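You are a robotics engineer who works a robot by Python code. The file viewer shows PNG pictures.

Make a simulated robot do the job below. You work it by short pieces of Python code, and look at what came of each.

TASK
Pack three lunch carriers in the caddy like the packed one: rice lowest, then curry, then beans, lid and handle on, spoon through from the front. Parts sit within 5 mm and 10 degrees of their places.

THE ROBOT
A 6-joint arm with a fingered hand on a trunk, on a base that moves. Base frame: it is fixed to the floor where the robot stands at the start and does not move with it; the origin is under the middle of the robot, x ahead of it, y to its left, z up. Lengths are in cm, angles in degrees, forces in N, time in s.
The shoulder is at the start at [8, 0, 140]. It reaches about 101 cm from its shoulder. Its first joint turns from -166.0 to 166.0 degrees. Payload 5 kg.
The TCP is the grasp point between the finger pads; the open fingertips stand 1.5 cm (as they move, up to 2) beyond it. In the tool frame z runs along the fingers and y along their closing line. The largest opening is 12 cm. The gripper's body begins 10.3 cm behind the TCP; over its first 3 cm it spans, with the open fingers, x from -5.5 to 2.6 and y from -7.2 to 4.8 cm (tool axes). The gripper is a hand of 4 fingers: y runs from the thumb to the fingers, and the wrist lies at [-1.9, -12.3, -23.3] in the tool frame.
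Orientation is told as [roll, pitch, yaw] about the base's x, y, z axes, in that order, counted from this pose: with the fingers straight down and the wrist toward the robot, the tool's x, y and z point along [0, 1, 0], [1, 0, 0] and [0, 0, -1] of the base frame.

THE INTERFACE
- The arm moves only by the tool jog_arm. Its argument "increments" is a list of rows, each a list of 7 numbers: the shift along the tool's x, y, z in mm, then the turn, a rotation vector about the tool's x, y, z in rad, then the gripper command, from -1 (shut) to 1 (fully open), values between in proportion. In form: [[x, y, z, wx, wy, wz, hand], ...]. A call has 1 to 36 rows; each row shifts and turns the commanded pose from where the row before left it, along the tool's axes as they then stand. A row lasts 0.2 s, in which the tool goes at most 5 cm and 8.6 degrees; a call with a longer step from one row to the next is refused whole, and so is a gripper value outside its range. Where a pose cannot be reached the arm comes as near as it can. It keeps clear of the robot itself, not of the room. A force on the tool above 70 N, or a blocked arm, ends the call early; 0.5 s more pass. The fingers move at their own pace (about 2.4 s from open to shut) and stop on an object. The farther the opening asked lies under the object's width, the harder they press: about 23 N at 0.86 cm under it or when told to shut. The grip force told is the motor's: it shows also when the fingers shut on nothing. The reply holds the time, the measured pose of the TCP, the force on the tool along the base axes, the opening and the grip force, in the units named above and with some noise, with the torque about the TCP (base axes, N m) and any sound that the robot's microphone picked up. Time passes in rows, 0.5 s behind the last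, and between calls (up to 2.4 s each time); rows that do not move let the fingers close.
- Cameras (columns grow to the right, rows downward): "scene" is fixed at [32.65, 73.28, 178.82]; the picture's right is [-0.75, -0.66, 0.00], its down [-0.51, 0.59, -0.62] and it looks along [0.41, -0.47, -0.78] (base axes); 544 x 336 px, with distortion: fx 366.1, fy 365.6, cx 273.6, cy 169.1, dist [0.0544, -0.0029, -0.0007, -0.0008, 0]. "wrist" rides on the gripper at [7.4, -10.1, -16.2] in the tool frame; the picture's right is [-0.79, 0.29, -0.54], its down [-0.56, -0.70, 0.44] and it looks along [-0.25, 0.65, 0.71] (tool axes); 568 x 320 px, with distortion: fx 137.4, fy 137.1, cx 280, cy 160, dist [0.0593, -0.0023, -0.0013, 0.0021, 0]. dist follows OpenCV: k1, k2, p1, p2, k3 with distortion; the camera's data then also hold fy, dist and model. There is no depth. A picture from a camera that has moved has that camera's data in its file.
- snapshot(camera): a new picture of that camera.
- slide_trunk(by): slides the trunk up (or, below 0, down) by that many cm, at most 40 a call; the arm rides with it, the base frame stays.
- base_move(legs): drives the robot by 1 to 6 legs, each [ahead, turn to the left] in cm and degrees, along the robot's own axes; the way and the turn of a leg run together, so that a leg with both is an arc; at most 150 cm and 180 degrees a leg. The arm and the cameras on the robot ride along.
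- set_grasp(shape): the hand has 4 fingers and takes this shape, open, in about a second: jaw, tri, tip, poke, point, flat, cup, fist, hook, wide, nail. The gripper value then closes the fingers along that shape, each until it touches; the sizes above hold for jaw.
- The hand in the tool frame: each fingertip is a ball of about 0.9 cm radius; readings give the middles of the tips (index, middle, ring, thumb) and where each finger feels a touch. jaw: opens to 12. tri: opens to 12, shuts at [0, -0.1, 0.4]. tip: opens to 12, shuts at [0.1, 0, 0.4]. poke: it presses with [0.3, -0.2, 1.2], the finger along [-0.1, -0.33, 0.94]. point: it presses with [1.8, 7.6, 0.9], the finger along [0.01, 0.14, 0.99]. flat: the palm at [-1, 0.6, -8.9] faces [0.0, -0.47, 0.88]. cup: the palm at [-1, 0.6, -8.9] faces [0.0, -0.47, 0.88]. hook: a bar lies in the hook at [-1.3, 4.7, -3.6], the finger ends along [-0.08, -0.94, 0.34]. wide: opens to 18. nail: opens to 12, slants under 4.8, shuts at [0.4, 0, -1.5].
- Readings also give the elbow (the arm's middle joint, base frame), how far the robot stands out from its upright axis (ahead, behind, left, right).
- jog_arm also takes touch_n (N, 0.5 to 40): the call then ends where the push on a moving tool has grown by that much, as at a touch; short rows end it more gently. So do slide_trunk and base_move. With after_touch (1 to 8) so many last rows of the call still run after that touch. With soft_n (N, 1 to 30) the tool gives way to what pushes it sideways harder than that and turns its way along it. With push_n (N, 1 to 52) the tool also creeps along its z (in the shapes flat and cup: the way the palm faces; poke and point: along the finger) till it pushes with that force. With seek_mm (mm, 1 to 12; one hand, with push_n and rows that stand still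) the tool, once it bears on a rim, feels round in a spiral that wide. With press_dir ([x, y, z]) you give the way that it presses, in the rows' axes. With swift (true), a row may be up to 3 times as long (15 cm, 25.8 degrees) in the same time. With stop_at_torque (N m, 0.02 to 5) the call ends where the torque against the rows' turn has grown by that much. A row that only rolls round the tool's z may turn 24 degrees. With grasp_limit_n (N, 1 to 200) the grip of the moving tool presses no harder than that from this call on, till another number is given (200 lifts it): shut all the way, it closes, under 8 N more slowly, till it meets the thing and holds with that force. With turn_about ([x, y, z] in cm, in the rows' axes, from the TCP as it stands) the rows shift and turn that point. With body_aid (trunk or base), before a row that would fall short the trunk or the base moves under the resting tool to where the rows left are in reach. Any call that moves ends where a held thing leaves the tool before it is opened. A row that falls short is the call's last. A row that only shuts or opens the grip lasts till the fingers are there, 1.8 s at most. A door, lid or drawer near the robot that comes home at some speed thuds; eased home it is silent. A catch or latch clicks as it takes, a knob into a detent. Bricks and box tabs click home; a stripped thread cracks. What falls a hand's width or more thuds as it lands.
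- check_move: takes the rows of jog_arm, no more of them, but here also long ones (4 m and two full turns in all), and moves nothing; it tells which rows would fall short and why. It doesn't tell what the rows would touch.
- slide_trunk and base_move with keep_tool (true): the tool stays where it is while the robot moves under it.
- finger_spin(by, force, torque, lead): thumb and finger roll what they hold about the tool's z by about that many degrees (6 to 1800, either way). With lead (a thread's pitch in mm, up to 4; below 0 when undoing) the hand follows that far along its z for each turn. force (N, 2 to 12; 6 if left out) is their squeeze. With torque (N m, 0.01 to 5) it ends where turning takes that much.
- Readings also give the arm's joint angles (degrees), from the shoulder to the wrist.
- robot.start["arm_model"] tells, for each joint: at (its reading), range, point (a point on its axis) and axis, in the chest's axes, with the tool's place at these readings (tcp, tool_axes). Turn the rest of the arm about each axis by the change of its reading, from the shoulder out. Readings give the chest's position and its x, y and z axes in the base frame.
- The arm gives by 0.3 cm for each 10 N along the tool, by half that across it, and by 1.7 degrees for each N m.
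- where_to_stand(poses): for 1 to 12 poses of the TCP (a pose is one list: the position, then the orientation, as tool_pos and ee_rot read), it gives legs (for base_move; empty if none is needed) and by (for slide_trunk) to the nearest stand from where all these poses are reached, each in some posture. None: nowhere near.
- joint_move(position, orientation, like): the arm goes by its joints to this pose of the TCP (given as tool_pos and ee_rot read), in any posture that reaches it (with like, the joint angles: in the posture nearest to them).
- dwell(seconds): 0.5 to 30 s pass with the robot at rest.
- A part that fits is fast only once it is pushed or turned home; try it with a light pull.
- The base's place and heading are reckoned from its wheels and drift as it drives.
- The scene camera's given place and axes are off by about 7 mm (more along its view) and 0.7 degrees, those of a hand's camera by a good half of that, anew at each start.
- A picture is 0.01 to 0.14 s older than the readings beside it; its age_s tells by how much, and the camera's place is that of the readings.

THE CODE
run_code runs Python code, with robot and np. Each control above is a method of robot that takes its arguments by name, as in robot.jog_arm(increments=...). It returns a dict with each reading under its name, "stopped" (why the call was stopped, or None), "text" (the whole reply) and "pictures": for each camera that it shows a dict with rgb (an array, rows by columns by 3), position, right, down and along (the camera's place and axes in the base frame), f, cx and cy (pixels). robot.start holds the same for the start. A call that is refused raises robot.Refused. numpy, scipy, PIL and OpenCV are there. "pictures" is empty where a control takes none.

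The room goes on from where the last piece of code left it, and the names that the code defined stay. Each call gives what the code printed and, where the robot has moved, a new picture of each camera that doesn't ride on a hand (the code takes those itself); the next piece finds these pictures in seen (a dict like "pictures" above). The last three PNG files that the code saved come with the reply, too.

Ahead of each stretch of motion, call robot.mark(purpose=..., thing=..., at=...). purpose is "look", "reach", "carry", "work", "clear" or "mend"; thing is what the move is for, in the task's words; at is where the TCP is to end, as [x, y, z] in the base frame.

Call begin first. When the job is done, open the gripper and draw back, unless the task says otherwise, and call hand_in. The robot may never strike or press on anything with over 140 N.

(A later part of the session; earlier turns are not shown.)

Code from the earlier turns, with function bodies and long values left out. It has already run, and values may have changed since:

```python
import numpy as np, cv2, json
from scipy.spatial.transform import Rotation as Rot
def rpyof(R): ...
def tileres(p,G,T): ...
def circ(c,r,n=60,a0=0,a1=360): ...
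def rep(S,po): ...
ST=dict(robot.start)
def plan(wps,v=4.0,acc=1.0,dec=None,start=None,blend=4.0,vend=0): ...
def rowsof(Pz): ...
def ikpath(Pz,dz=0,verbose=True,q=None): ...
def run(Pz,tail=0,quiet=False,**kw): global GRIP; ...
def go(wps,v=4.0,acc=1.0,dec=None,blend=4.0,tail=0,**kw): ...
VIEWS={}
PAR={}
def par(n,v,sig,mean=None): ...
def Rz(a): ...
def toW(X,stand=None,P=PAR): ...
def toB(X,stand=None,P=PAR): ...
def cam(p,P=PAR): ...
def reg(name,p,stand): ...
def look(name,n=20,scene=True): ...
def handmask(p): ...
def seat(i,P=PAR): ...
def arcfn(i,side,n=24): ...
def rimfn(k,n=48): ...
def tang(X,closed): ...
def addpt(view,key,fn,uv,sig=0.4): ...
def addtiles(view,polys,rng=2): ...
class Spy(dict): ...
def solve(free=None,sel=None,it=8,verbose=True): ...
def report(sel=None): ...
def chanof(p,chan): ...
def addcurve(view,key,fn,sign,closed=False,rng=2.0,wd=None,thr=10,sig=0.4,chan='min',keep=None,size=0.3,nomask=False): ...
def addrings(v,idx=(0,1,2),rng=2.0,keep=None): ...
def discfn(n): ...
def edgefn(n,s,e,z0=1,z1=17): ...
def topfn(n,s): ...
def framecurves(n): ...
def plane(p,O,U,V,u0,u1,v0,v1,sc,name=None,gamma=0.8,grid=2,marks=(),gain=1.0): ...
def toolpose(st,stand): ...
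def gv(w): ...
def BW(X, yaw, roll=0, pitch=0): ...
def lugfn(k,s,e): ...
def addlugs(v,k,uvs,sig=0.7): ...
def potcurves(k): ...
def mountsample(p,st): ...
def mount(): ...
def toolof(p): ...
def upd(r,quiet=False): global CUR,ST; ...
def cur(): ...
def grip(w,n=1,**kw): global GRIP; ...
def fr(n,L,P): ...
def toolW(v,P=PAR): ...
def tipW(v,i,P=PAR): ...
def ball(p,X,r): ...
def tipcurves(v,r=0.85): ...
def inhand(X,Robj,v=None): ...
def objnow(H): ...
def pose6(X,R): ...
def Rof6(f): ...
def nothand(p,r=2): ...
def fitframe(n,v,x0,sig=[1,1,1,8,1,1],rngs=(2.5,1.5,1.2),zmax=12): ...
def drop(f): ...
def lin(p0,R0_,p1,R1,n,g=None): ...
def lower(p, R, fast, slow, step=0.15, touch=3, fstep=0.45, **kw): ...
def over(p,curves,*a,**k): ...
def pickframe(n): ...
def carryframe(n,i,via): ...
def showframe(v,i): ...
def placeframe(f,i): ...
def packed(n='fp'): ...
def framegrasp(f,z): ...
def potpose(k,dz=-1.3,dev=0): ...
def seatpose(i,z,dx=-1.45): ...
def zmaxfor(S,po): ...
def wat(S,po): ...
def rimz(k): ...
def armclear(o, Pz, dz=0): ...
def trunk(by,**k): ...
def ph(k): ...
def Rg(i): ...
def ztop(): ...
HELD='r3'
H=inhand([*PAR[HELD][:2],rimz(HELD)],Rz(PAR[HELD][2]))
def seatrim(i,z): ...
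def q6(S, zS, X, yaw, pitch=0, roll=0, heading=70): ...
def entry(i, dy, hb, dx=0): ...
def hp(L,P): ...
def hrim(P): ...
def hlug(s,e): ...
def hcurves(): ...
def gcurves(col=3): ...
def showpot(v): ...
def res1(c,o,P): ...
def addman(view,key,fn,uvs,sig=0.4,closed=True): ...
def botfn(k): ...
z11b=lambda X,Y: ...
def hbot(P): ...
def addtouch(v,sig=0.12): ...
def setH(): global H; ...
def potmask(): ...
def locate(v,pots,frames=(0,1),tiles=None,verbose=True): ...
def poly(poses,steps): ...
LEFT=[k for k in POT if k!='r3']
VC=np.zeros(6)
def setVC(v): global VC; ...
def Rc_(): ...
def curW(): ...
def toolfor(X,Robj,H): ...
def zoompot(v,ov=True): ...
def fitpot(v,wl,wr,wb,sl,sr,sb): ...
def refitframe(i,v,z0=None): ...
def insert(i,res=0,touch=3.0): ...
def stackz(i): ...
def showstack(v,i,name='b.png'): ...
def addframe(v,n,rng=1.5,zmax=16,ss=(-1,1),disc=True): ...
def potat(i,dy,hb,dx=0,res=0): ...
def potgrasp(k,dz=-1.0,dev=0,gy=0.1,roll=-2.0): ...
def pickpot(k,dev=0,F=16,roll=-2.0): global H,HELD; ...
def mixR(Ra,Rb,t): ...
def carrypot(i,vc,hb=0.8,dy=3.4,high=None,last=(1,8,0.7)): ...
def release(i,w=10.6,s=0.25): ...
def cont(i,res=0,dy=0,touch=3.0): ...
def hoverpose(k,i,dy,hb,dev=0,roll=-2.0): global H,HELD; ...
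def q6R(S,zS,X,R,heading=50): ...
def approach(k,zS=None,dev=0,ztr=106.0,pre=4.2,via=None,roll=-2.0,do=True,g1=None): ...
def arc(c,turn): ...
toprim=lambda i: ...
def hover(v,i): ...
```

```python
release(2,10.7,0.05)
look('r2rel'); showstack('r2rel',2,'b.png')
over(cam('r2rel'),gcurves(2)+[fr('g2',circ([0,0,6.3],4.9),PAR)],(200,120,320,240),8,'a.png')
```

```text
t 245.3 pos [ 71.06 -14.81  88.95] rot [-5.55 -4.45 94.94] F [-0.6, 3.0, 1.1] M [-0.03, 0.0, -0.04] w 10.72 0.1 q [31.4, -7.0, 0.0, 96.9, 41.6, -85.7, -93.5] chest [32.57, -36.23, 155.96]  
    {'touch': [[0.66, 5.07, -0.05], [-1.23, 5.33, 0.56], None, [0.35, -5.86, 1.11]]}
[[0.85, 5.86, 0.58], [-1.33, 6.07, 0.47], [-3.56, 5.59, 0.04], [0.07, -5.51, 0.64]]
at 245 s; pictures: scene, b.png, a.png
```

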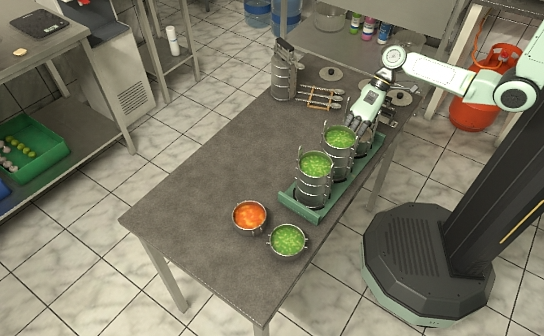

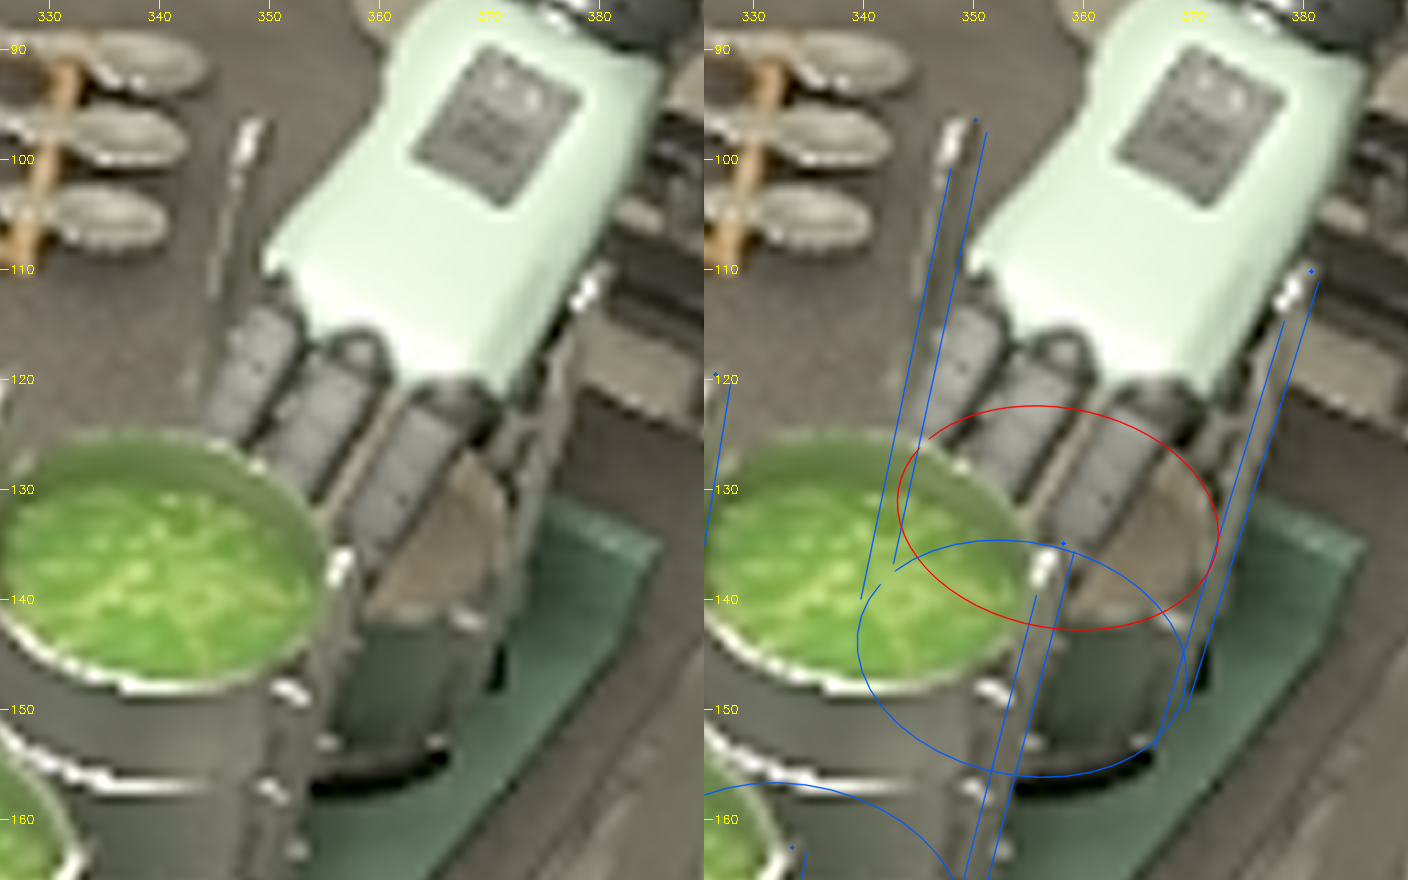

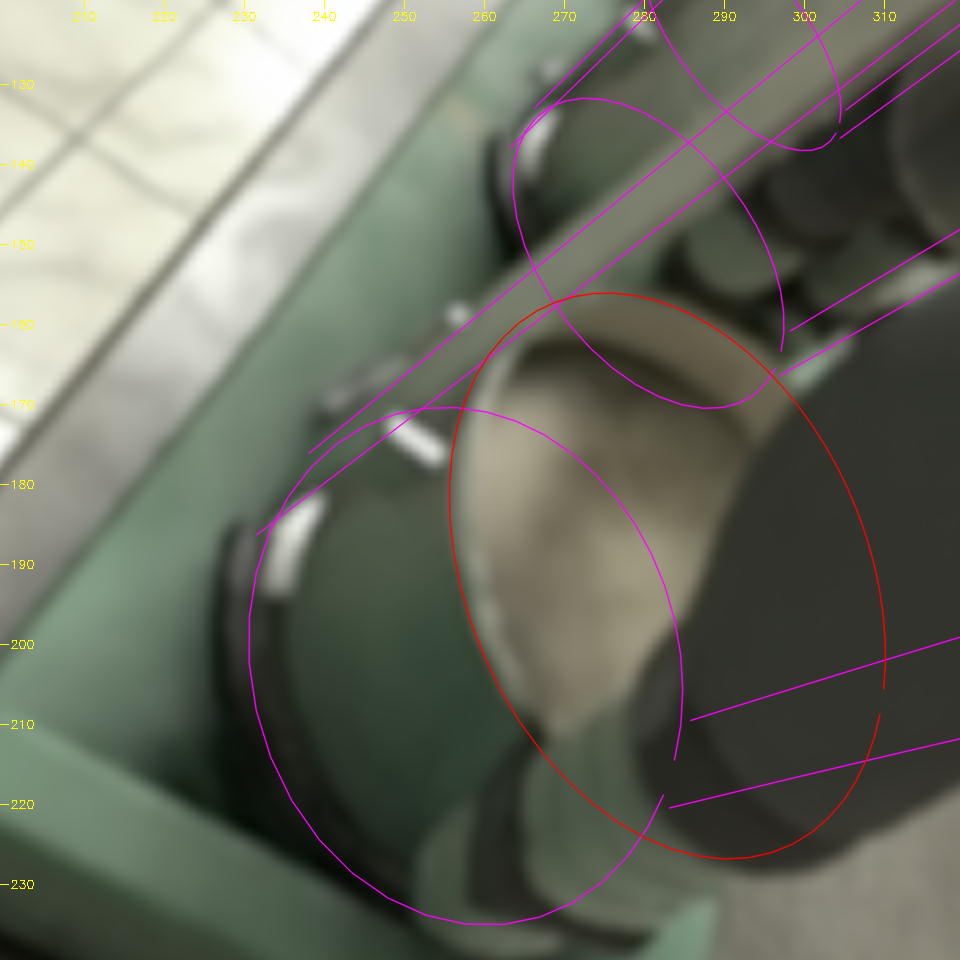

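```python
def approach(k,zS=None,dev=0,ztr=106.0,pre=4.2,via=None,roll=-2.0,do=True,g1=None,first=None):
    p,R=potgrasp(k,dev=dev,roll=roll); p0,Rc=cur(); dz=0 if zS is None else zS-ST['chest position'][2]; zt=p[2]+pre-dz
    wp=[]
    if first is not None: wp=[(p0+first,Rc,None,0.15)]; p0=p0+[first[0],first[1],0]
    wp+=[(p0+[0,0,2.8],Rc,g1,0.5),(p0+[0.05,-0.7,min(5.5,ztr-p0[2]-2)],Rc,None,1.0),(np.r_[p0[:2]+[0.05,-0.7],ztr],Rc,None,1.5)]
    if zt<ztr-1:
        q=via if via is not None else p0[:2]+(p[:2]-p0[:2])*0.65
        wp+=[(np.r_[q,ztr],Rot.from_rotvec(0.7*Rot.from_matrix(R@Rc.T).as_rotvec()).as_matrix()@Rc,gv(12.2),6.0)]
        if zt<96: wp+=[(p+[0,0,pre+4-dz],R,None,3.0)]
    Pz=plan(wp+[(np.r_[p[:2],zt],R,gv(12.2))],v=4.5,acc=0.7 if first is None else 0.45,dec=1.0); o=ikpath(Pz); print(armclear(o,Pz),'zt',zt)
    P2=[(p+[0,0,pre],R,0),(p,R,0)]; o2=ikpath(P2,dz=dz,q=o[-1,:7]); ac=armclear(o2,P2,dz); print(ac)
    if not do: return Pz
    assert o[:,7].max()<0.3 and o2[:,7].max()<0.1 and ac[0]>8.5
    robot.mark(purpose='reach',thing={'r':'rice','c':'curry','b':'beans'}[k[0]]+' pot',at=p.round(1).tolist())
    run(Pz)
    if abs(dz)>0.5: trunk(dz)
    v=k+'pre'; look(v); VIEWS[v]['mask']=handmask(None)
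    for rng in(2,1.3):
        for kk in LEFT: addcurve(v,kk,rimfn(kk),1,True,rng=rng,size=.2,sig=0.5)
        solve(['v_'+v],verbose=rng==1.3)
    over(cam(v),sum([potcurves(kk) for kk in LEFT],[]),(190,130,350,270),7,'a.png')
PITCH=-3; GX=-0.7
Pz=approach('c2',zS=146,dev=0,roll=-1,do=False,first=np.array([0,0.2,0.35]),via=np.array([76,27]))
def handpts(p,R,w=12):
    # rough hull of the hand and its camera, in the world
    L=np.array([[0.8,w/2+1.5,1],[-3.6,w/2+1.5,0.7],[0,-w/2-1.5,1],[0,-w/2,1.5],[0.8,w/2,1.5],[-3.6,w/2,1],[-1.4,w/2+3.2,-4],[0,-8,-8],[7.4,-10.1,-14],[9.5,-10,-15]])
    return toW(p+L@R.T)
tops=np.vstack([topfn('g%d'%i,s)(PAR) for i in range(3) for s in(-1,1)])
for p,R,g in Pz:
    X=handpts(p,R); d=np.linalg.norm(X[:,None,:2]-tops[None,:,:2],axis=2); dd=np.hypot(d,np.maximum(0,X[:,2:]-102.7)); print(p.round(1),dd.min().round(1),np.unravel_index(dd.argmin(),dd.shape))
p,R=potgrasp('c2',roll=-1); X=handpts(p,R); print(X.round(1)); print(tops)
```

```text
rows 22 ikerr 0.01 qmin [ -20.   -7.    0.   53.    9. -106.  -93.] qmax [ 32.  37.   0. 122.  43. -52. -16.] dq 9.0 elbow zmin [ 39. -32. 115.]
(np.float64(17.0), array([ 37., -30., 115.])) zt 99.88830355461292
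rows 1 ikerr 0.01 qmin [-20.  37.   0.  43.   9. -52. -18.] qmax [-20.  39.   0.  53.  10. -43. -16.] dq 10.0 elbow zmin [ 55.  -9. 116.]
(np.float64(8.4), array([ 54.,  -6., 117.]))
[ 71.1 -14.8  88.9] 6.4 (np.int64(5), np.int64(5))
[ 71.1 -14.7  89.2] 6.5 (np.int64(5), np.int64(5))
[ 71.1 -14.6  89.9] 6.6 (np.int64(5), np.int64(5))
[ 71.1 -14.6  91.1] 6.6 (np.int64(5), np.int64(5))
[ 71.1 -14.9  92.7] 6.4 (np.int64(5), np.int64(5))
[ 71.1 -15.3  94.7] 6.0 (np.int64(5), np.int64(5))
[ 71.1 -15.3  97.2] 5.9 (np.int64(5), np.int64(5))
[ 71.1 -15.3 100.2] 5.9 (np.int64(5), np.int64(5))
[ 71.1 -15.3 103.6] 6.0 (np.int64(5), np.int64(5))
[ 71.3 -13.3 106. ] 6.4 (np.int64(1), np.int64(3))
[ 71.8  -9.  106. ] 3.8 (np.int64(1), np.int64(3))
[ 72.3  -4.6 106. ] 3.7 (np.int64(5), np.int64(3))
[ 72.9  -0.1 106. ] 6.6 (np.int64(3), np.int64(3))
[ 73.4   4.3 106. ] 3.7 (np.int64(3), np.int64(3))
[ 73.9   8.8 106. ] 3.4 (np.int64(4), np.int64(1))
[ 74.4  13.3 106. ] 6.0 (np.int64(3), np.int64(1))
[ 74.9  17.7 106. ] 2.3 (np.int64(3), np.int64(1))
[ 75.4  22.2 106. ] 3.0 (np.int64(2), np.int64(1))
[ 76.1  26.4 105. ] 6.4 (np.int64(2), np.int64(1))
[ 76.6  29.4 103.2] 9.4 (np.int64(2), np.int64(1))
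[ 77.1  31.2 101.4] 11.3 (np.int64(2), np.int64(1))
[ 77.3  32.3 100.3] 12.4 (np.int64(2), np.int64(1))
[77.4 32.7 99.9] 12.8 (np.int64(2), np.int64(1))
[[ 78.6  41.3  85.1]
 [ 82.6  39.6  85.5]
 [ 73.7  27.1  84.3]
 [ 74.3  28.5  83.9]
 [ 78.   39.9  84.5]
 [ 82.1  38.2  85.1]
 [ 81.1  41.8  90.2]
 [ 73.2  26.3  93.3]
 [ 65.3  26.9  99. ]
 [ 63.4  27.7 100. ]]
[[ 63.79  13.34 102.69]
 [ 74.47  14.32 102.69]
 [ 64.62  -0.02 102.69]
 [ 75.31   0.79 102.69]
 [ 65.35 -13.6  102.69]
 [ 76.05 -12.89 102.69]]
at 245 s; pictures: none, as the robot has not moved
```

```python
for k,devs in(('c2',(-15,-8,0,8)),('b1',(-22,-10,0))):
  for PITCH in(-3,0):
    for dev in devs:
        s=''
        for zS in(143,146,148,150,152,155.9):
            p,R=potgrasp(k,dev=dev,roll=-1); P2=[(p+[0,0,4],R,0),(p,R,0)]; dz=zS-ST['chest position'][2]
            o=ikpath(P2,dz=dz,q=[-20,37,0,53,9,-52,-18],verbose=False); s+=' | %d: e%.1f q4 %d cl %.1f'%(zS,o[:,7].max(),o[-1,3],armclear(o,P2,dz)[0])
        print(k,PITCH,dev,s)
PITCH=-3
```

```text
c2 -3 -15  | 143: e0.0 q4 52 cl 7.0 | 146: e0.0 q4 45 cl 8.1 | 148: e0.0 q4 38 cl 8.8 | 150: e0.0 q4 29 cl 9.6 | 152: e0.3 q4 15 cl 10.7 | 155: e3.8 q4 9 cl 11.1
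c2 -3 -8  | 143: e0.0 q4 52 cl 7.2 | 146: e0.0 q4 44 cl 8.3 | 148: e0.0 q4 38 cl 9.0 | 150: e0.0 q4 29 cl 9.8 | 152: e0.3 q4 15 cl 9.8 | 155: e3.6 q4 8 cl 10.2
c2 -3 0  | 143: e0.0 q4 50 cl 7.9 | 146: e0.0 q4 43 cl 8.4 | 148: e0.0 q4 36 cl 8.5 | 150: e0.0 q4 26 cl 8.7 | 152: e0.8 q4 7 cl 8.8 | 155: e3.4 q4 24 cl 9.3
c2 -3 8  | 143: e0.0 q4 48 cl 7.3 | 146: e0.0 q4 39 cl 7.7 | 148: e0.0 q4 31 cl 7.9 | 150: e0.0 q4 15 cl 8.3 | 152: e2.7 q4 22 cl 8.2 | 155: e4.6 q4 2 cl 8.8
c2 0 -15  | 143: e0.0 q4 49 cl 8.0 | 146: e0.0 q4 41 cl 9.2 | 148: e0.0 q4 33 cl 10.1 | 150: e0.0 q4 22 cl 11.2 | 152: e0.9 q4 2 cl 13.8 | 155: e7.0 q4 24 cl 11.8
c2 0 -8  | 143: e0.0 q4 48 cl 8.2 | 146: e0.0 q4 40 cl 9.4 | 148: e0.0 q4 33 cl 10.3 | 150: e0.0 q4 21 cl 10.7 | 152: e0.9 q4 31 cl 10.6 | 155: e3.5 q4 2 cl 11.1
c2 0 0  | 143: e0.0 q4 47 cl 8.8 | 146: e0.0 q4 39 cl 9.3 | 148: e0.0 q4 31 cl 9.6 | 150: e0.0 q4 11 cl 10.0 | 152: e1.2 q4 17 cl 9.6 | 155: e3.6 q4 27 cl 10.4
c2 0 8  | 143: e0.0 q4 44 cl 8.3 | 146: e0.0 q4 35 cl 8.8 | 148: e0.0 q4 25 cl 9.2 | 150: e0.8 q4 9 cl 9.5 | 152: e2.0 q4 25 cl 9.5 | 155: e5.0 q4 7 cl 9.8
b1 -3 -22  | 143: e0.0 q4 64 cl 5.4 | 146: e0.0 q4 58 cl 6.0 | 148: e0.0 q4 53 cl 6.5 | 150: e0.0 q4 48 cl 6.9 | 152: e0.0 q4 41 cl 7.3 | 155: e0.0 q4 16 cl 8.3
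b1 -3 -10  | 143: e0.0 q4 56 cl 6.2 | 146: e0.0 q4 49 cl 7.1 | 148: e0.0 q4 44 cl 7.6 | 150: e0.0 q4 37 cl 8.3 | 152: e0.0 q4 27 cl 9.0 | 155: e1.8 q4 27 cl 9.4
b1 -3 0  | 143: e0.0 q4 48 cl 7.3 | 146: e0.0 q4 39 cl 8.5 | 148: e0.0 q4 32 cl 8.9 | 150: e0.0 q4 16 cl 9.1 | 152: e1.4 q4 4 cl 9.2 | 155: e3.8 q4 2 cl 9.6
b1 0 -22  | 143: e0.0 q4 62 cl 6.2 | 146: e0.0 q4 56 cl 6.9 | 148: e0.0 q4 52 cl 7.3 | 150: e0.0 q4 46 cl 7.8 | 152: e0.0 q4 39 cl 8.3 | 155: e0.2 q4 13 cl 9.4
b1 0 -10  | 143: e0.0 q4 55 cl 6.8 | 146: e0.0 q4 48 cl 7.7 | 148: e0.0 q4 43 cl 8.3 | 150: e0.0 q4 36 cl 9.0 | 152: e0.0 q4 25 cl 9.8 | 155: e2.0 q4 26 cl 10.2
b1 0 0  | 143: e0.0 q4 48 cl 7.7 | 146: e0.0 q4 39 cl 8.9 | 148: e0.0 q4 31 cl 9.8 | 150: e0.0 q4 16 cl 10.5 | 152: e0.8 q4 2 cl 13.1 | 155: e3.8 q4 2 cl 10.9
at 245 s; pictures: none, as the robot has not moved
```

```python
PITCH=-3; GX=-0.7
approach('c2',zS=148,dev=-8,roll=-1,first=np.array([0,0.2,0.35]),via=np.array([76,27]),ztr=106.5)
showstack('c2pre',2,'b.png')
```

```text
rows 23 ikerr 0.01 qmin [ -21.   -7.    0.   50.    1. -108.  -93.] qmax [ 32.  37.   0. 123.  44. -48.  -3.] dq 10.0 elbow zmin [ 39. -32. 115.]
(np.float64(17.0), array([ 37., -30., 115.])) zt 97.88830355461292
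rows 1 ikerr 0.00 qmin [-21.  37.   0.  38.   1. -48.  -4.] qmax [-21.  40.   0.  50.   1. -38.  -3.] dq 12.0 elbow zmin [ 54.  -8. 118.]
(np.float64(9.0), array([ 54.,  -6., 119.]))
t 250.4 pos [77.16 32.71 97.67] rot [-1.05 -2.78 60.28] F [-0.1, 0.6, 0.9] M [0.02, -0.03, 0.01] w 12.04 0.1 q [-21.7, 37.0, 0.0, 50.4, 1.1, -47.6, -3.3] chest [32.57, -36.28, 155.96]  
t 251.9 pos [77.11 32.68 89.81] rot [-1.05 -2.75 60.32] F [0.0, -0.6, -0.4] M [0.02, -0.01, 0.01] w 12.04 0.1 q [-21.7, 36.9, 0.0, 50.5, 1.0, -47.6, -3.3] chest [32.71, -36.35, 148.12]  
v_c2pre [ 0.15 -0.06  0.03 -0.01 -0.02  0.06] +- [0.03 0.03 0.04 0.1  0.1  0.09]
at 252 s; pictures: scene, a.png, b.png
```

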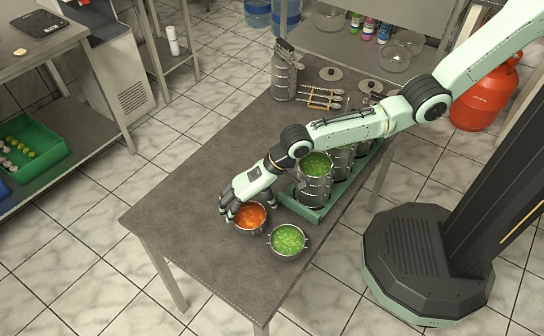

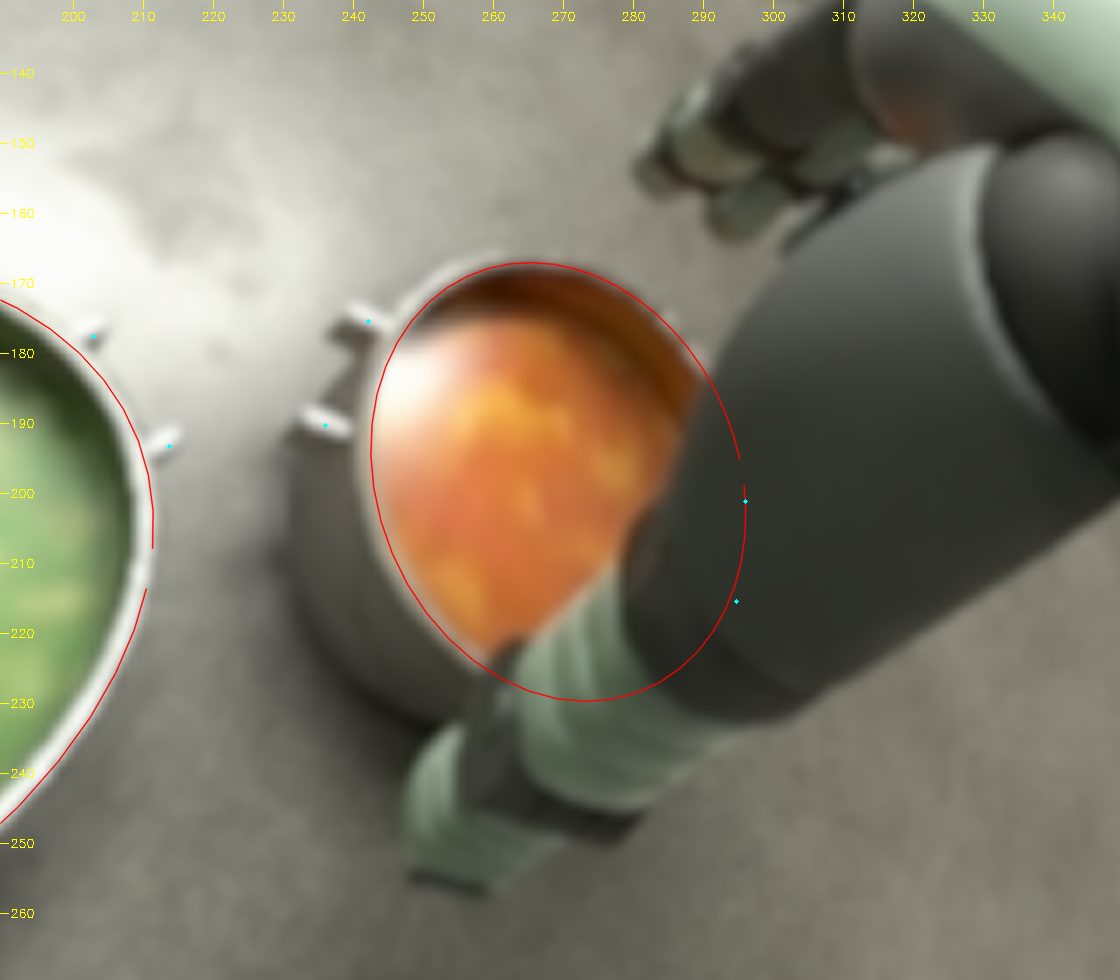

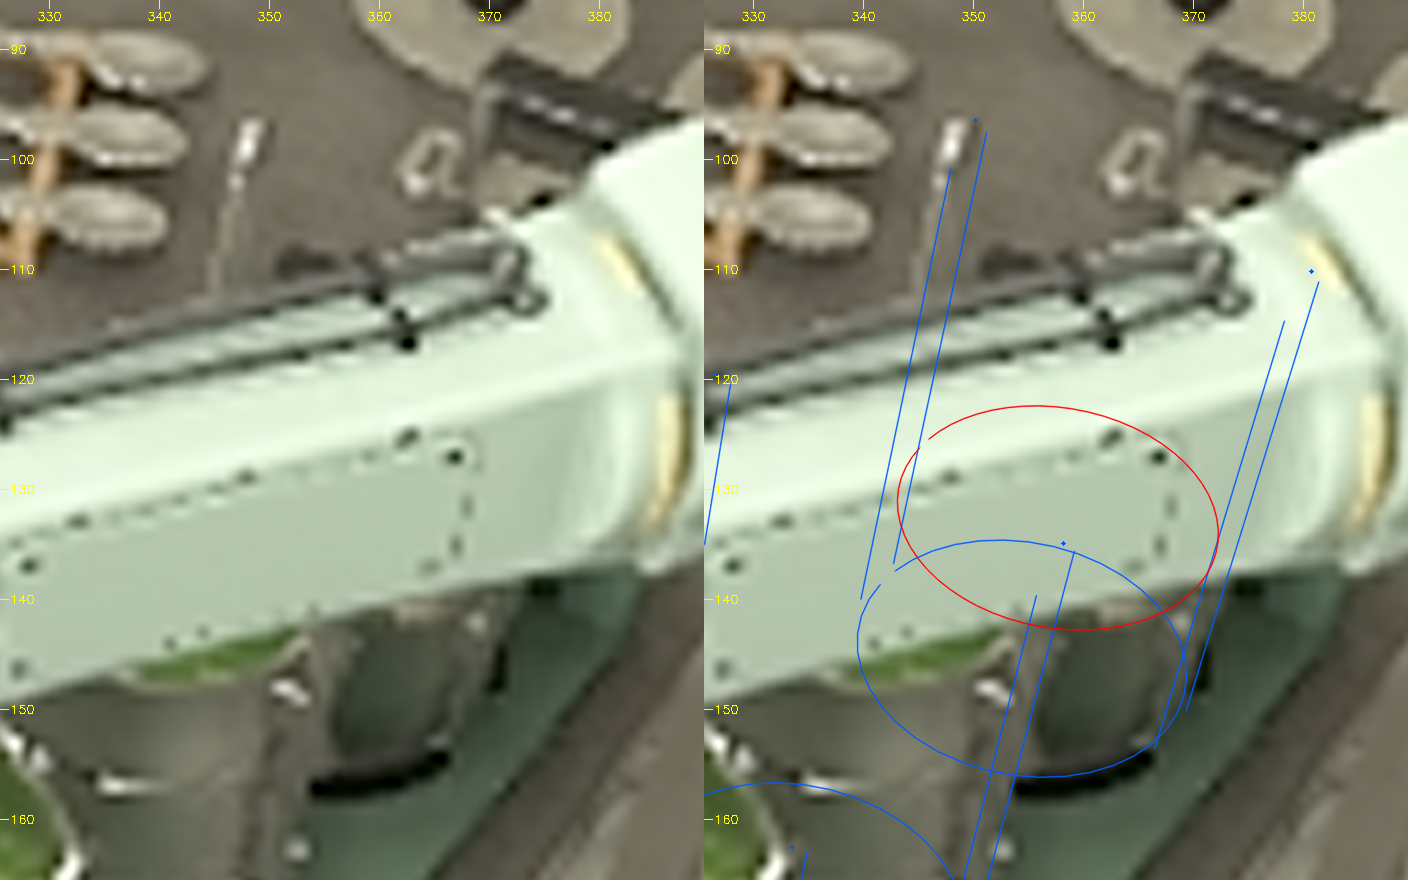

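```python
r=pickpot('c2',dev=-8,roll=-1)
LEAN=1.5
def carrypot(i,vc,hb=0.8,dy=3.4,high=None,last=(1,8,0.7),rise=None):
    setVC(vc); p2,R2=potat(i,dy,hb)
    robot.mark(purpose='carry',thing={'r':'rice','c':'curry','b':'beans'}[HELD[0]]+' pot',at=[round(p2[0],1),round(p2[1]-dy,1),{'r':89,'c':93.5,'b':97.5}[HELD[0]]])
    up=ST['trunk travel left (down, up)'][1]-0.1
    if up>0.8: trunk(up)
    p0,Rc=cur(); wp=[]
    wp+=[(np.r_[p0[:2]+rise,p2[2]+1.0],mixR(Rc,R2,0.25),None,4)]
    wp+=[(p2+last,R2,None,6),(p2,R2,None)]
    Pz=plan(wp,v=4,acc=0.7,dec=0.5); o=ikpath(Pz); assert o[:,7].max()<0.3; print(armclear(o,Pz))
    for p,R,g in Pz:
        c=toW(p)+R@H[0]
        if min(np.linalg.norm(c[:2]-topfn('g%d'%j,s)(PAR)[0][:2]) for j in range(3) for s in(-1,1))<9: assert c[2]-ph(HELD)>ztop()+0.5,c
    r=run(Pz,tail=1); print(r['fingertips']); hover(HELD+'h',i)
carrypot(2,'r2h',rise=np.array([-0.7,-4]))
```

```text
rows 6 ikerr 0.00 qmin [-22.  37.   0.  38.   1. -48.  -3.] qmax [-22.  40.   0.  51.   1. -38.  -3.] dq 4.0 elbow zmin [ 54.  -8. 118.]
t 254.9 pos [77.45 32.96 85.65] rot [-1.31 -3.17 59.83] F [-0.3, -0.9, 0.0] M [0.05, -0.02, -0.02] w 10.25 15.9 q [-21.8, 39.9, 0.0, 37.7, 0.4, -37.3, -2.5] chest [32.73, -36.32, 148.12]  
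    {'mean force': [-0.18, -0.46, 0.4], 'touch': [[0.63, 4.91, 0.63], [-1.38, 4.99, 0.62], None, [-0.07, -4.74, 0.4]]}
[[0.88, 5.47, 0.48], [-1.37, 5.69, 0.56], [-3.6, 5.29, 0.0], [0.06, -5.64, 0.46]]
H [-0.68 -0.   -1.15]
t 256.4 pos [77.51 33.   93.55] rot [-1.2  -3.09 59.9 ] F [-0.5, 0.2, -2.1] M [0.01, 0.02, 0.03] w 10.2 15.6 q [-21.7, 40.0, 0.0, 37.5, 0.6, -37.4, -2.7] chest [32.68, -36.31, 156.05]  
    {'touch': [[0.74, 4.95, 0.62], [-1.41, 4.97, 0.59], None, [-0.01, -4.8, 0.39]]}
rows 21 ikerr 0.01 qmin [ -22.   -3.    0.   37.    1. -103.  -59.] qmax [ 25.  41.   0. 124.  41. -37.  -3.] dq 9.0 elbow zmin [ 41. -31. 115.]
(np.float64(15.9), array([ 54.,  -5., 128.]))
t 260.9 pos [ 70.76 -11.08 106.88] rot [-0.81 -5.03 85.62] F [-0.4, 0.0, -2.3] M [-0.02, 0.0, -0.02] w 10.14 15.7 q [25.3, -3.3, 0.0, 124.0, 41.2, -102.6, -59.0] chest [32.7, -36.41, 155.96]  
    {'touch': [[0.59, 4.81, 0.55], [-1.26, 4.96, 0.54], None, [0.03, -4.94, 0.38]]}
[[0.75, 5.41, 0.66], [-1.4, 5.63, 0.47], [-3.6, 5.29, 0.0], [0.15, -5.51, 0.48]]
v_c2h [ 0.08 -0.04  0.05 -0.03 -0.08 -0.02] +- [0.03 0.03 0.04 0.08 0.09 0.08]
hp [ 70.46  -9.95 108.08   3.71   1.89   0.18]
('c2h', 'b1') 7 med 0.37 rms 0.51 
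('c2h', 'g0rim3') 22 med 0.41 rms 0.42 
('c2h', 'g1rim3') 19 med 0.51 rms 0.51 
('c2h', 'g2rim1') 15 med 0.21 rms 0.36 
('c2h', 'g2e-1-1') 12 med 0.19 rms 0.32 
('c2h', 'g2e-11') 10 med 1.00 rms 0.99
at 261 s; pictures: scene, a.png, b.png
```

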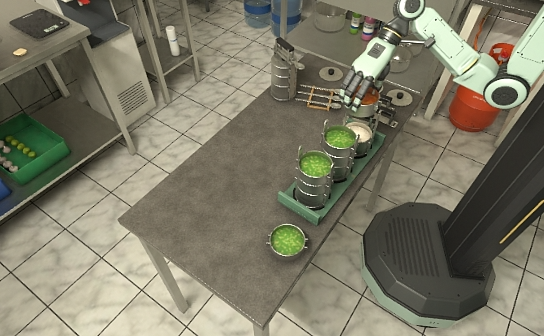

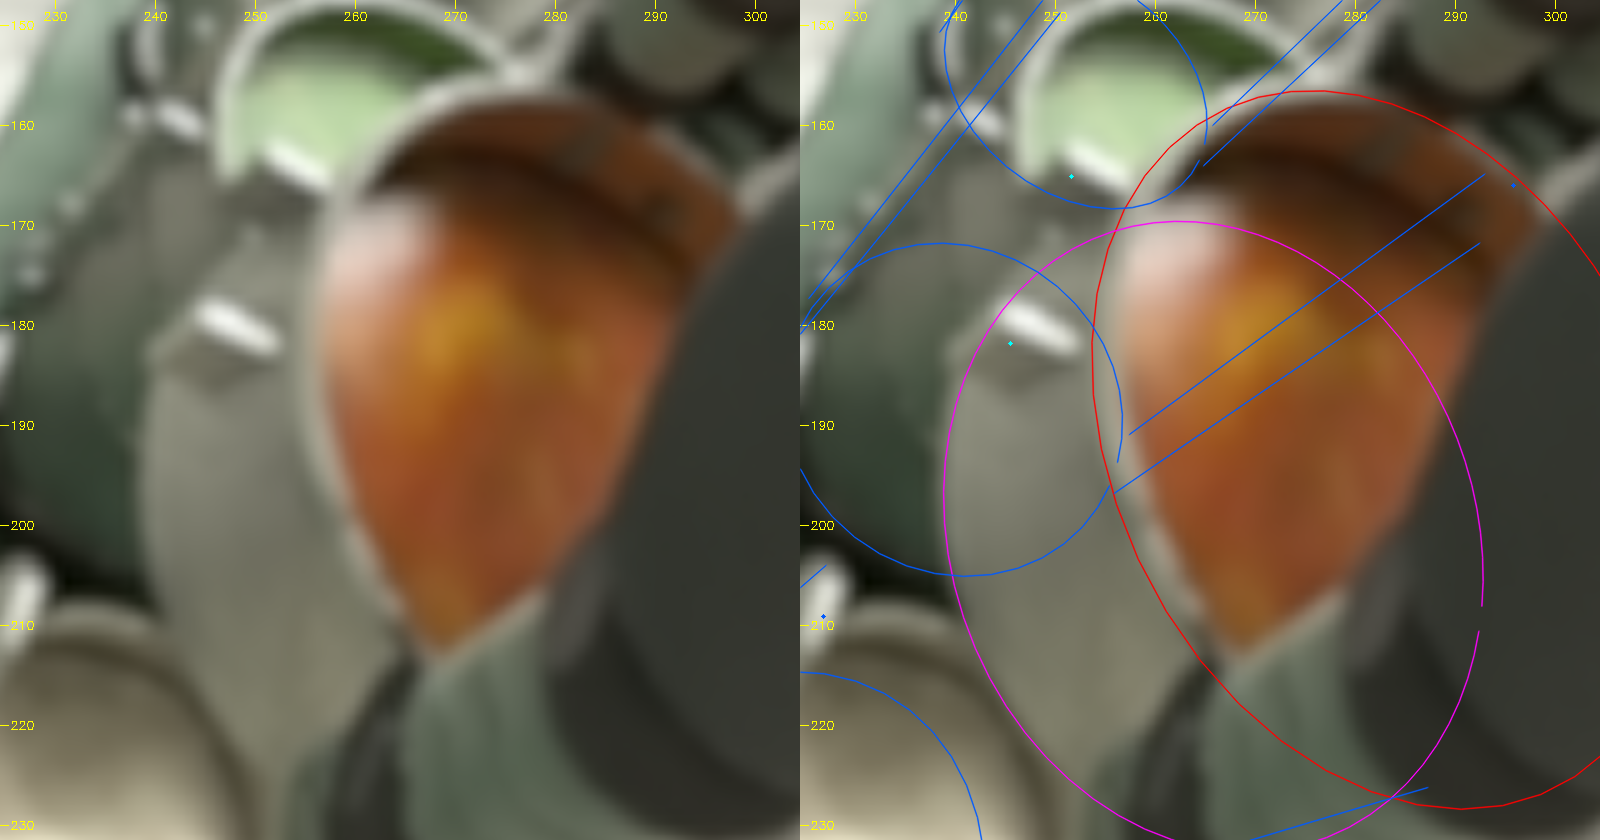

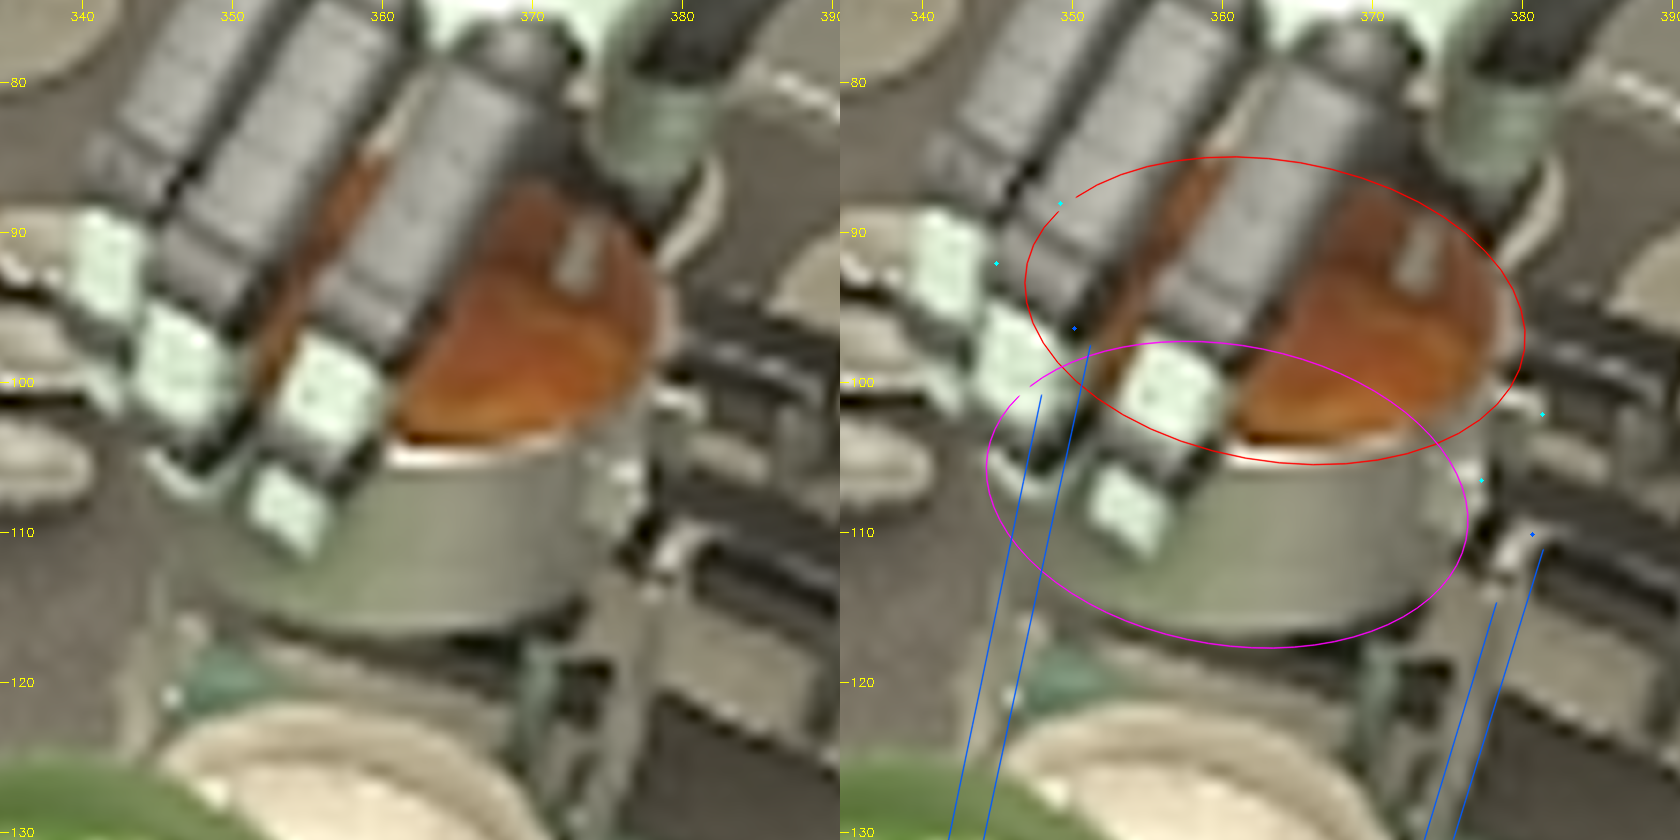

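```python
fitpot('c2h',[(274,153),(210,315)],[(298,400),(298,320),(318,225),(365,145),(430,95),(316,490),(352,565),(395,630)],[(139,450),(139,540),(160,630),(205,720),(255,790)],[(632,473),(690,402)],[(420,467),(490,466),(570,446),(640,400),(678,330)],[])
over(cam('c2h'),gcurves(2)+[toprim(0)(PAR),toprim(1)(PAR),fr('g2',circ([0,0,6.3],4.9),PAR)],(170,130,290,270),8,'c.png')
```

```text
hp [ 70.4   -9.85 108.02   2.28   1.22   2.74] +- [0.03 0.05 0.09 0.8  0.77 0.94]
('c2h', 'hpl1') 2 med 0.36 rms 0.36 [0.4 0.3]
('c2h', 'hpl-1') 2 med 0.33 rms 0.35 [0.5 0.2]
('c2h_s', 'hpl1') 2 med 0.48 rms 0.48 [0.5 0.5]
('c2h_s', 'hpl-1') 2 med 0.89 rms 0.89 [0.9 0.9]
('c2h', 'hprim') 8 med 0.22 rms 0.27 
('c2h', 'hpbot') 5 med 0.47 rms 0.81 
('c2h_s', 'hprim') 5 med 0.34 rms 0.49 
('c2h', 'hptouch') 3 med 0.05 rms 0.04 
at 261 s; pictures: a.png, b.png, c.png
```

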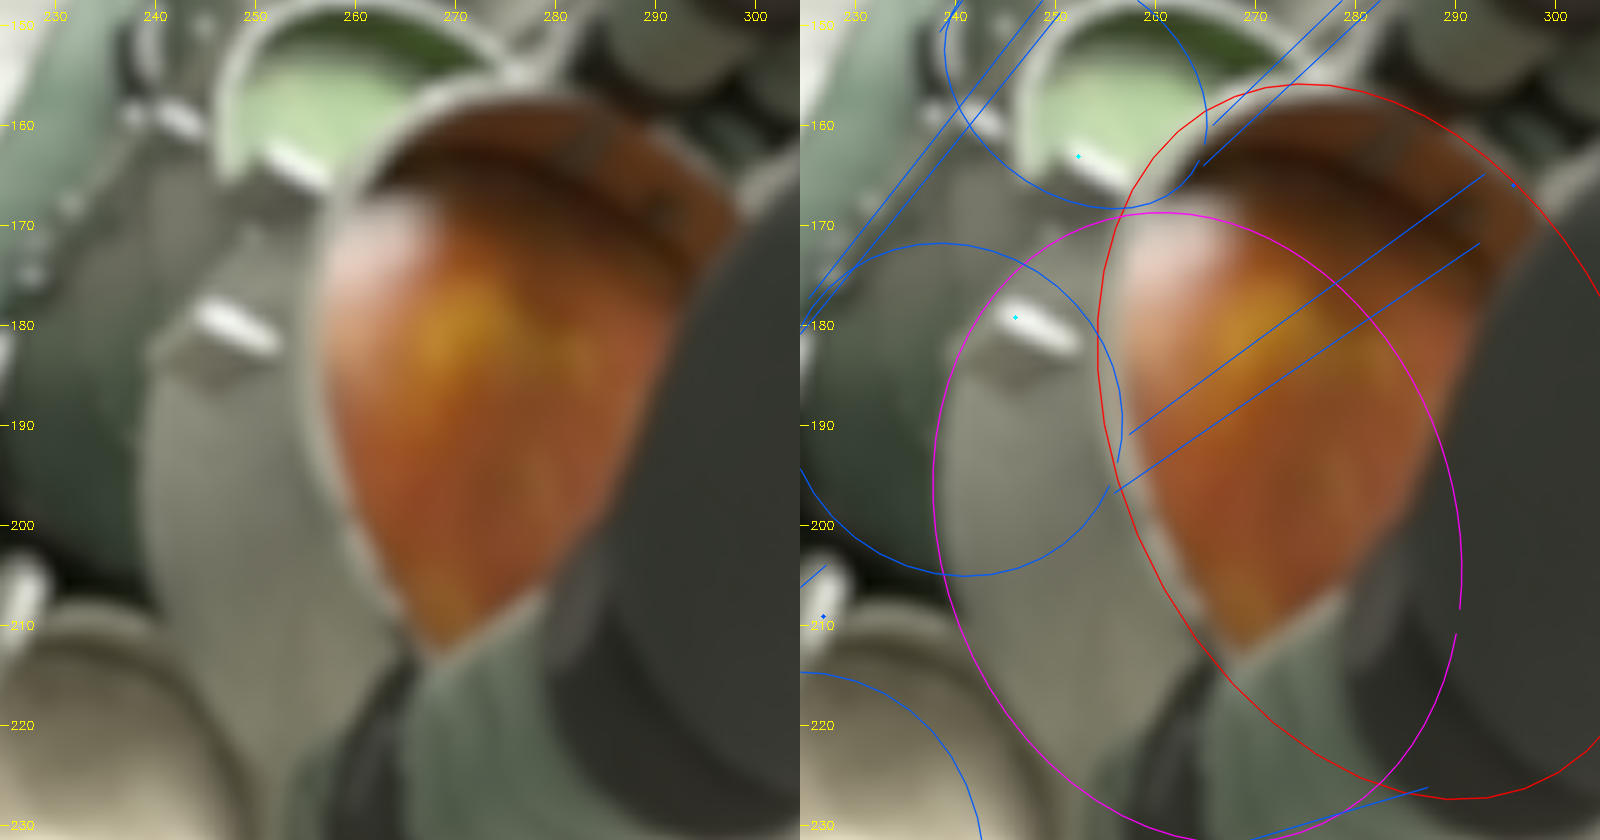

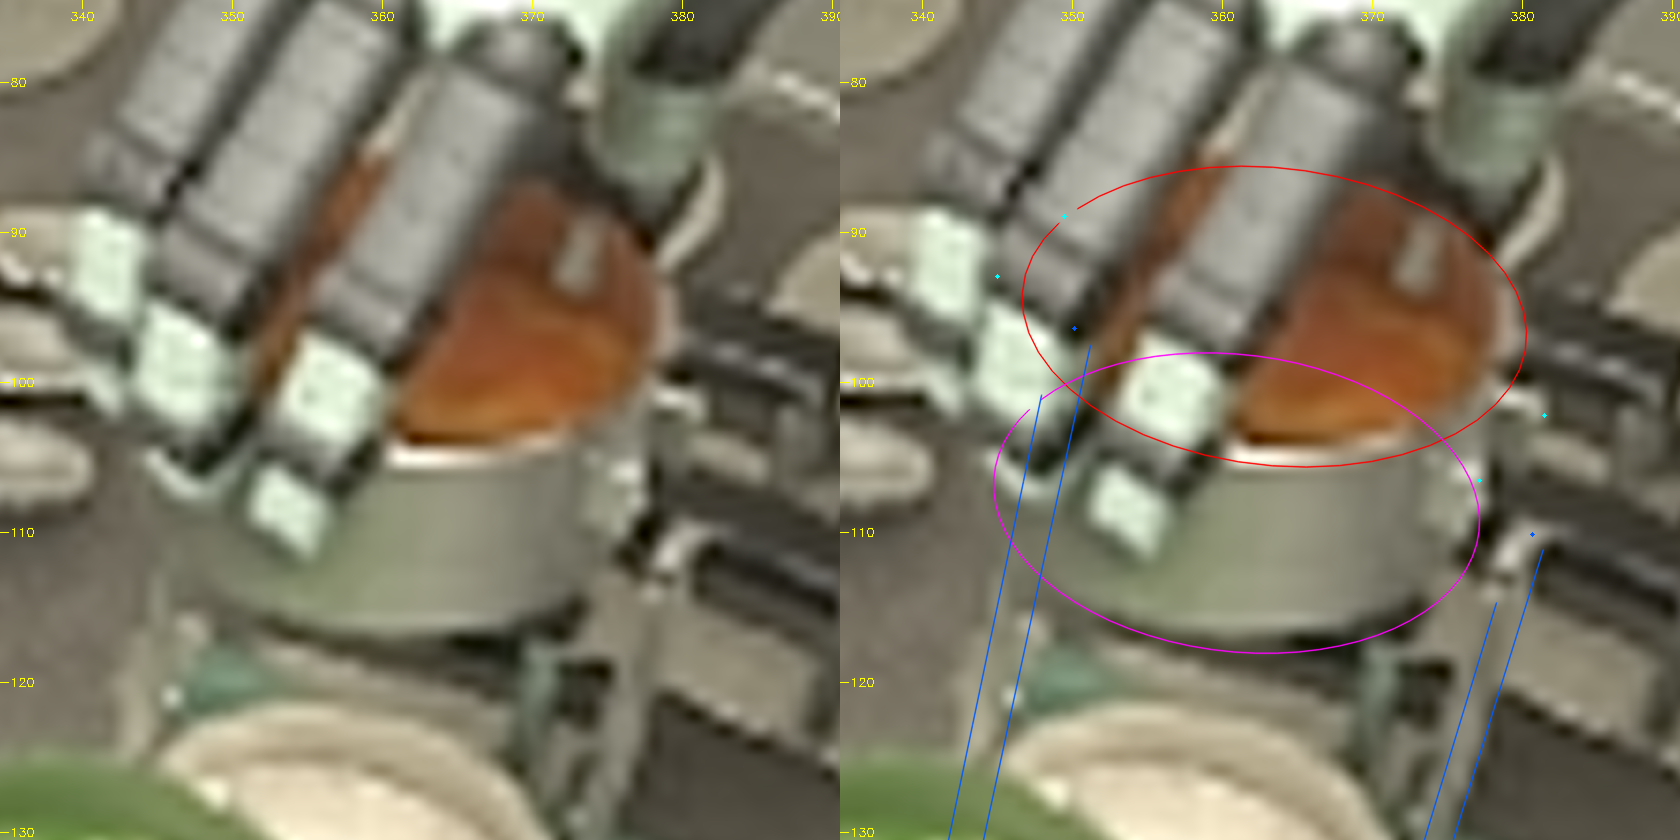

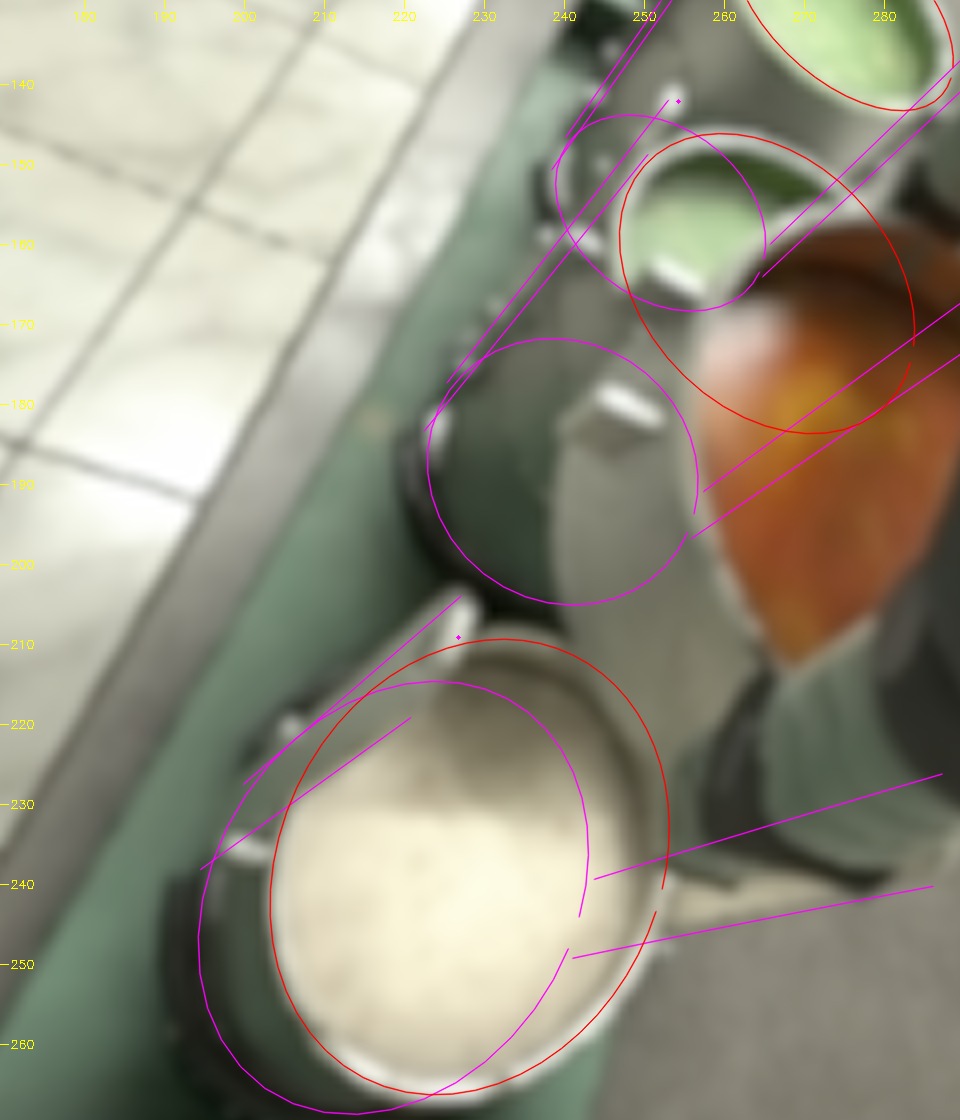

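```python
PAR['g2']+=[0,0.06,-0.4]
setH(); print(H[0]); LEAN=1.5; p,R=potat(2,0,-9,res=0.5); print(rpyof(R))
insert(2,0.5)
```

```text
[-0.62  0.08 -1.08]
[-3.01 -5.57 86.93]
rows 29 ikerr 0.00 qmin [  25.   -8.    0.  104.   41. -102.  -82.] qmax [ 31.  -3.   0. 124.  43. -86. -59.] dq 2.0 elbow zmin [ 39. -32. 115.]
t 268.7 pos [ 71.1  -14.35  93.55] rot [-3.13 -5.45 86.8 ] F [-0.9, 0.5, -1.8] M [-0.05, 0.02, -0.03] w 9.98 16.3 q [31.4, -8.6, 0.0, 106.0, 41.5, -87.7, -80.9] chest [32.66, -36.42, 155.96] STOP stopped in row 25: the force on the tool changed by as much as was asked; the commanded pose now lies on the row's line, as far along as the tool got
    {'touch': [[0.47, 4.75, 0.65], [-1.25, 4.93, 0.44], None, [-0.02, -4.9, 0.39]], 'stopped in row 25': "the force on the tool changed by as much as was asked; the commanded pose now lies on the row's line, as far along as the tool got"}
rim at [ 70.7  -13.12  94.71] want [ 70.7  -13.18  94.28]
at 269 s; pictures: scene, a.png, b.png
```

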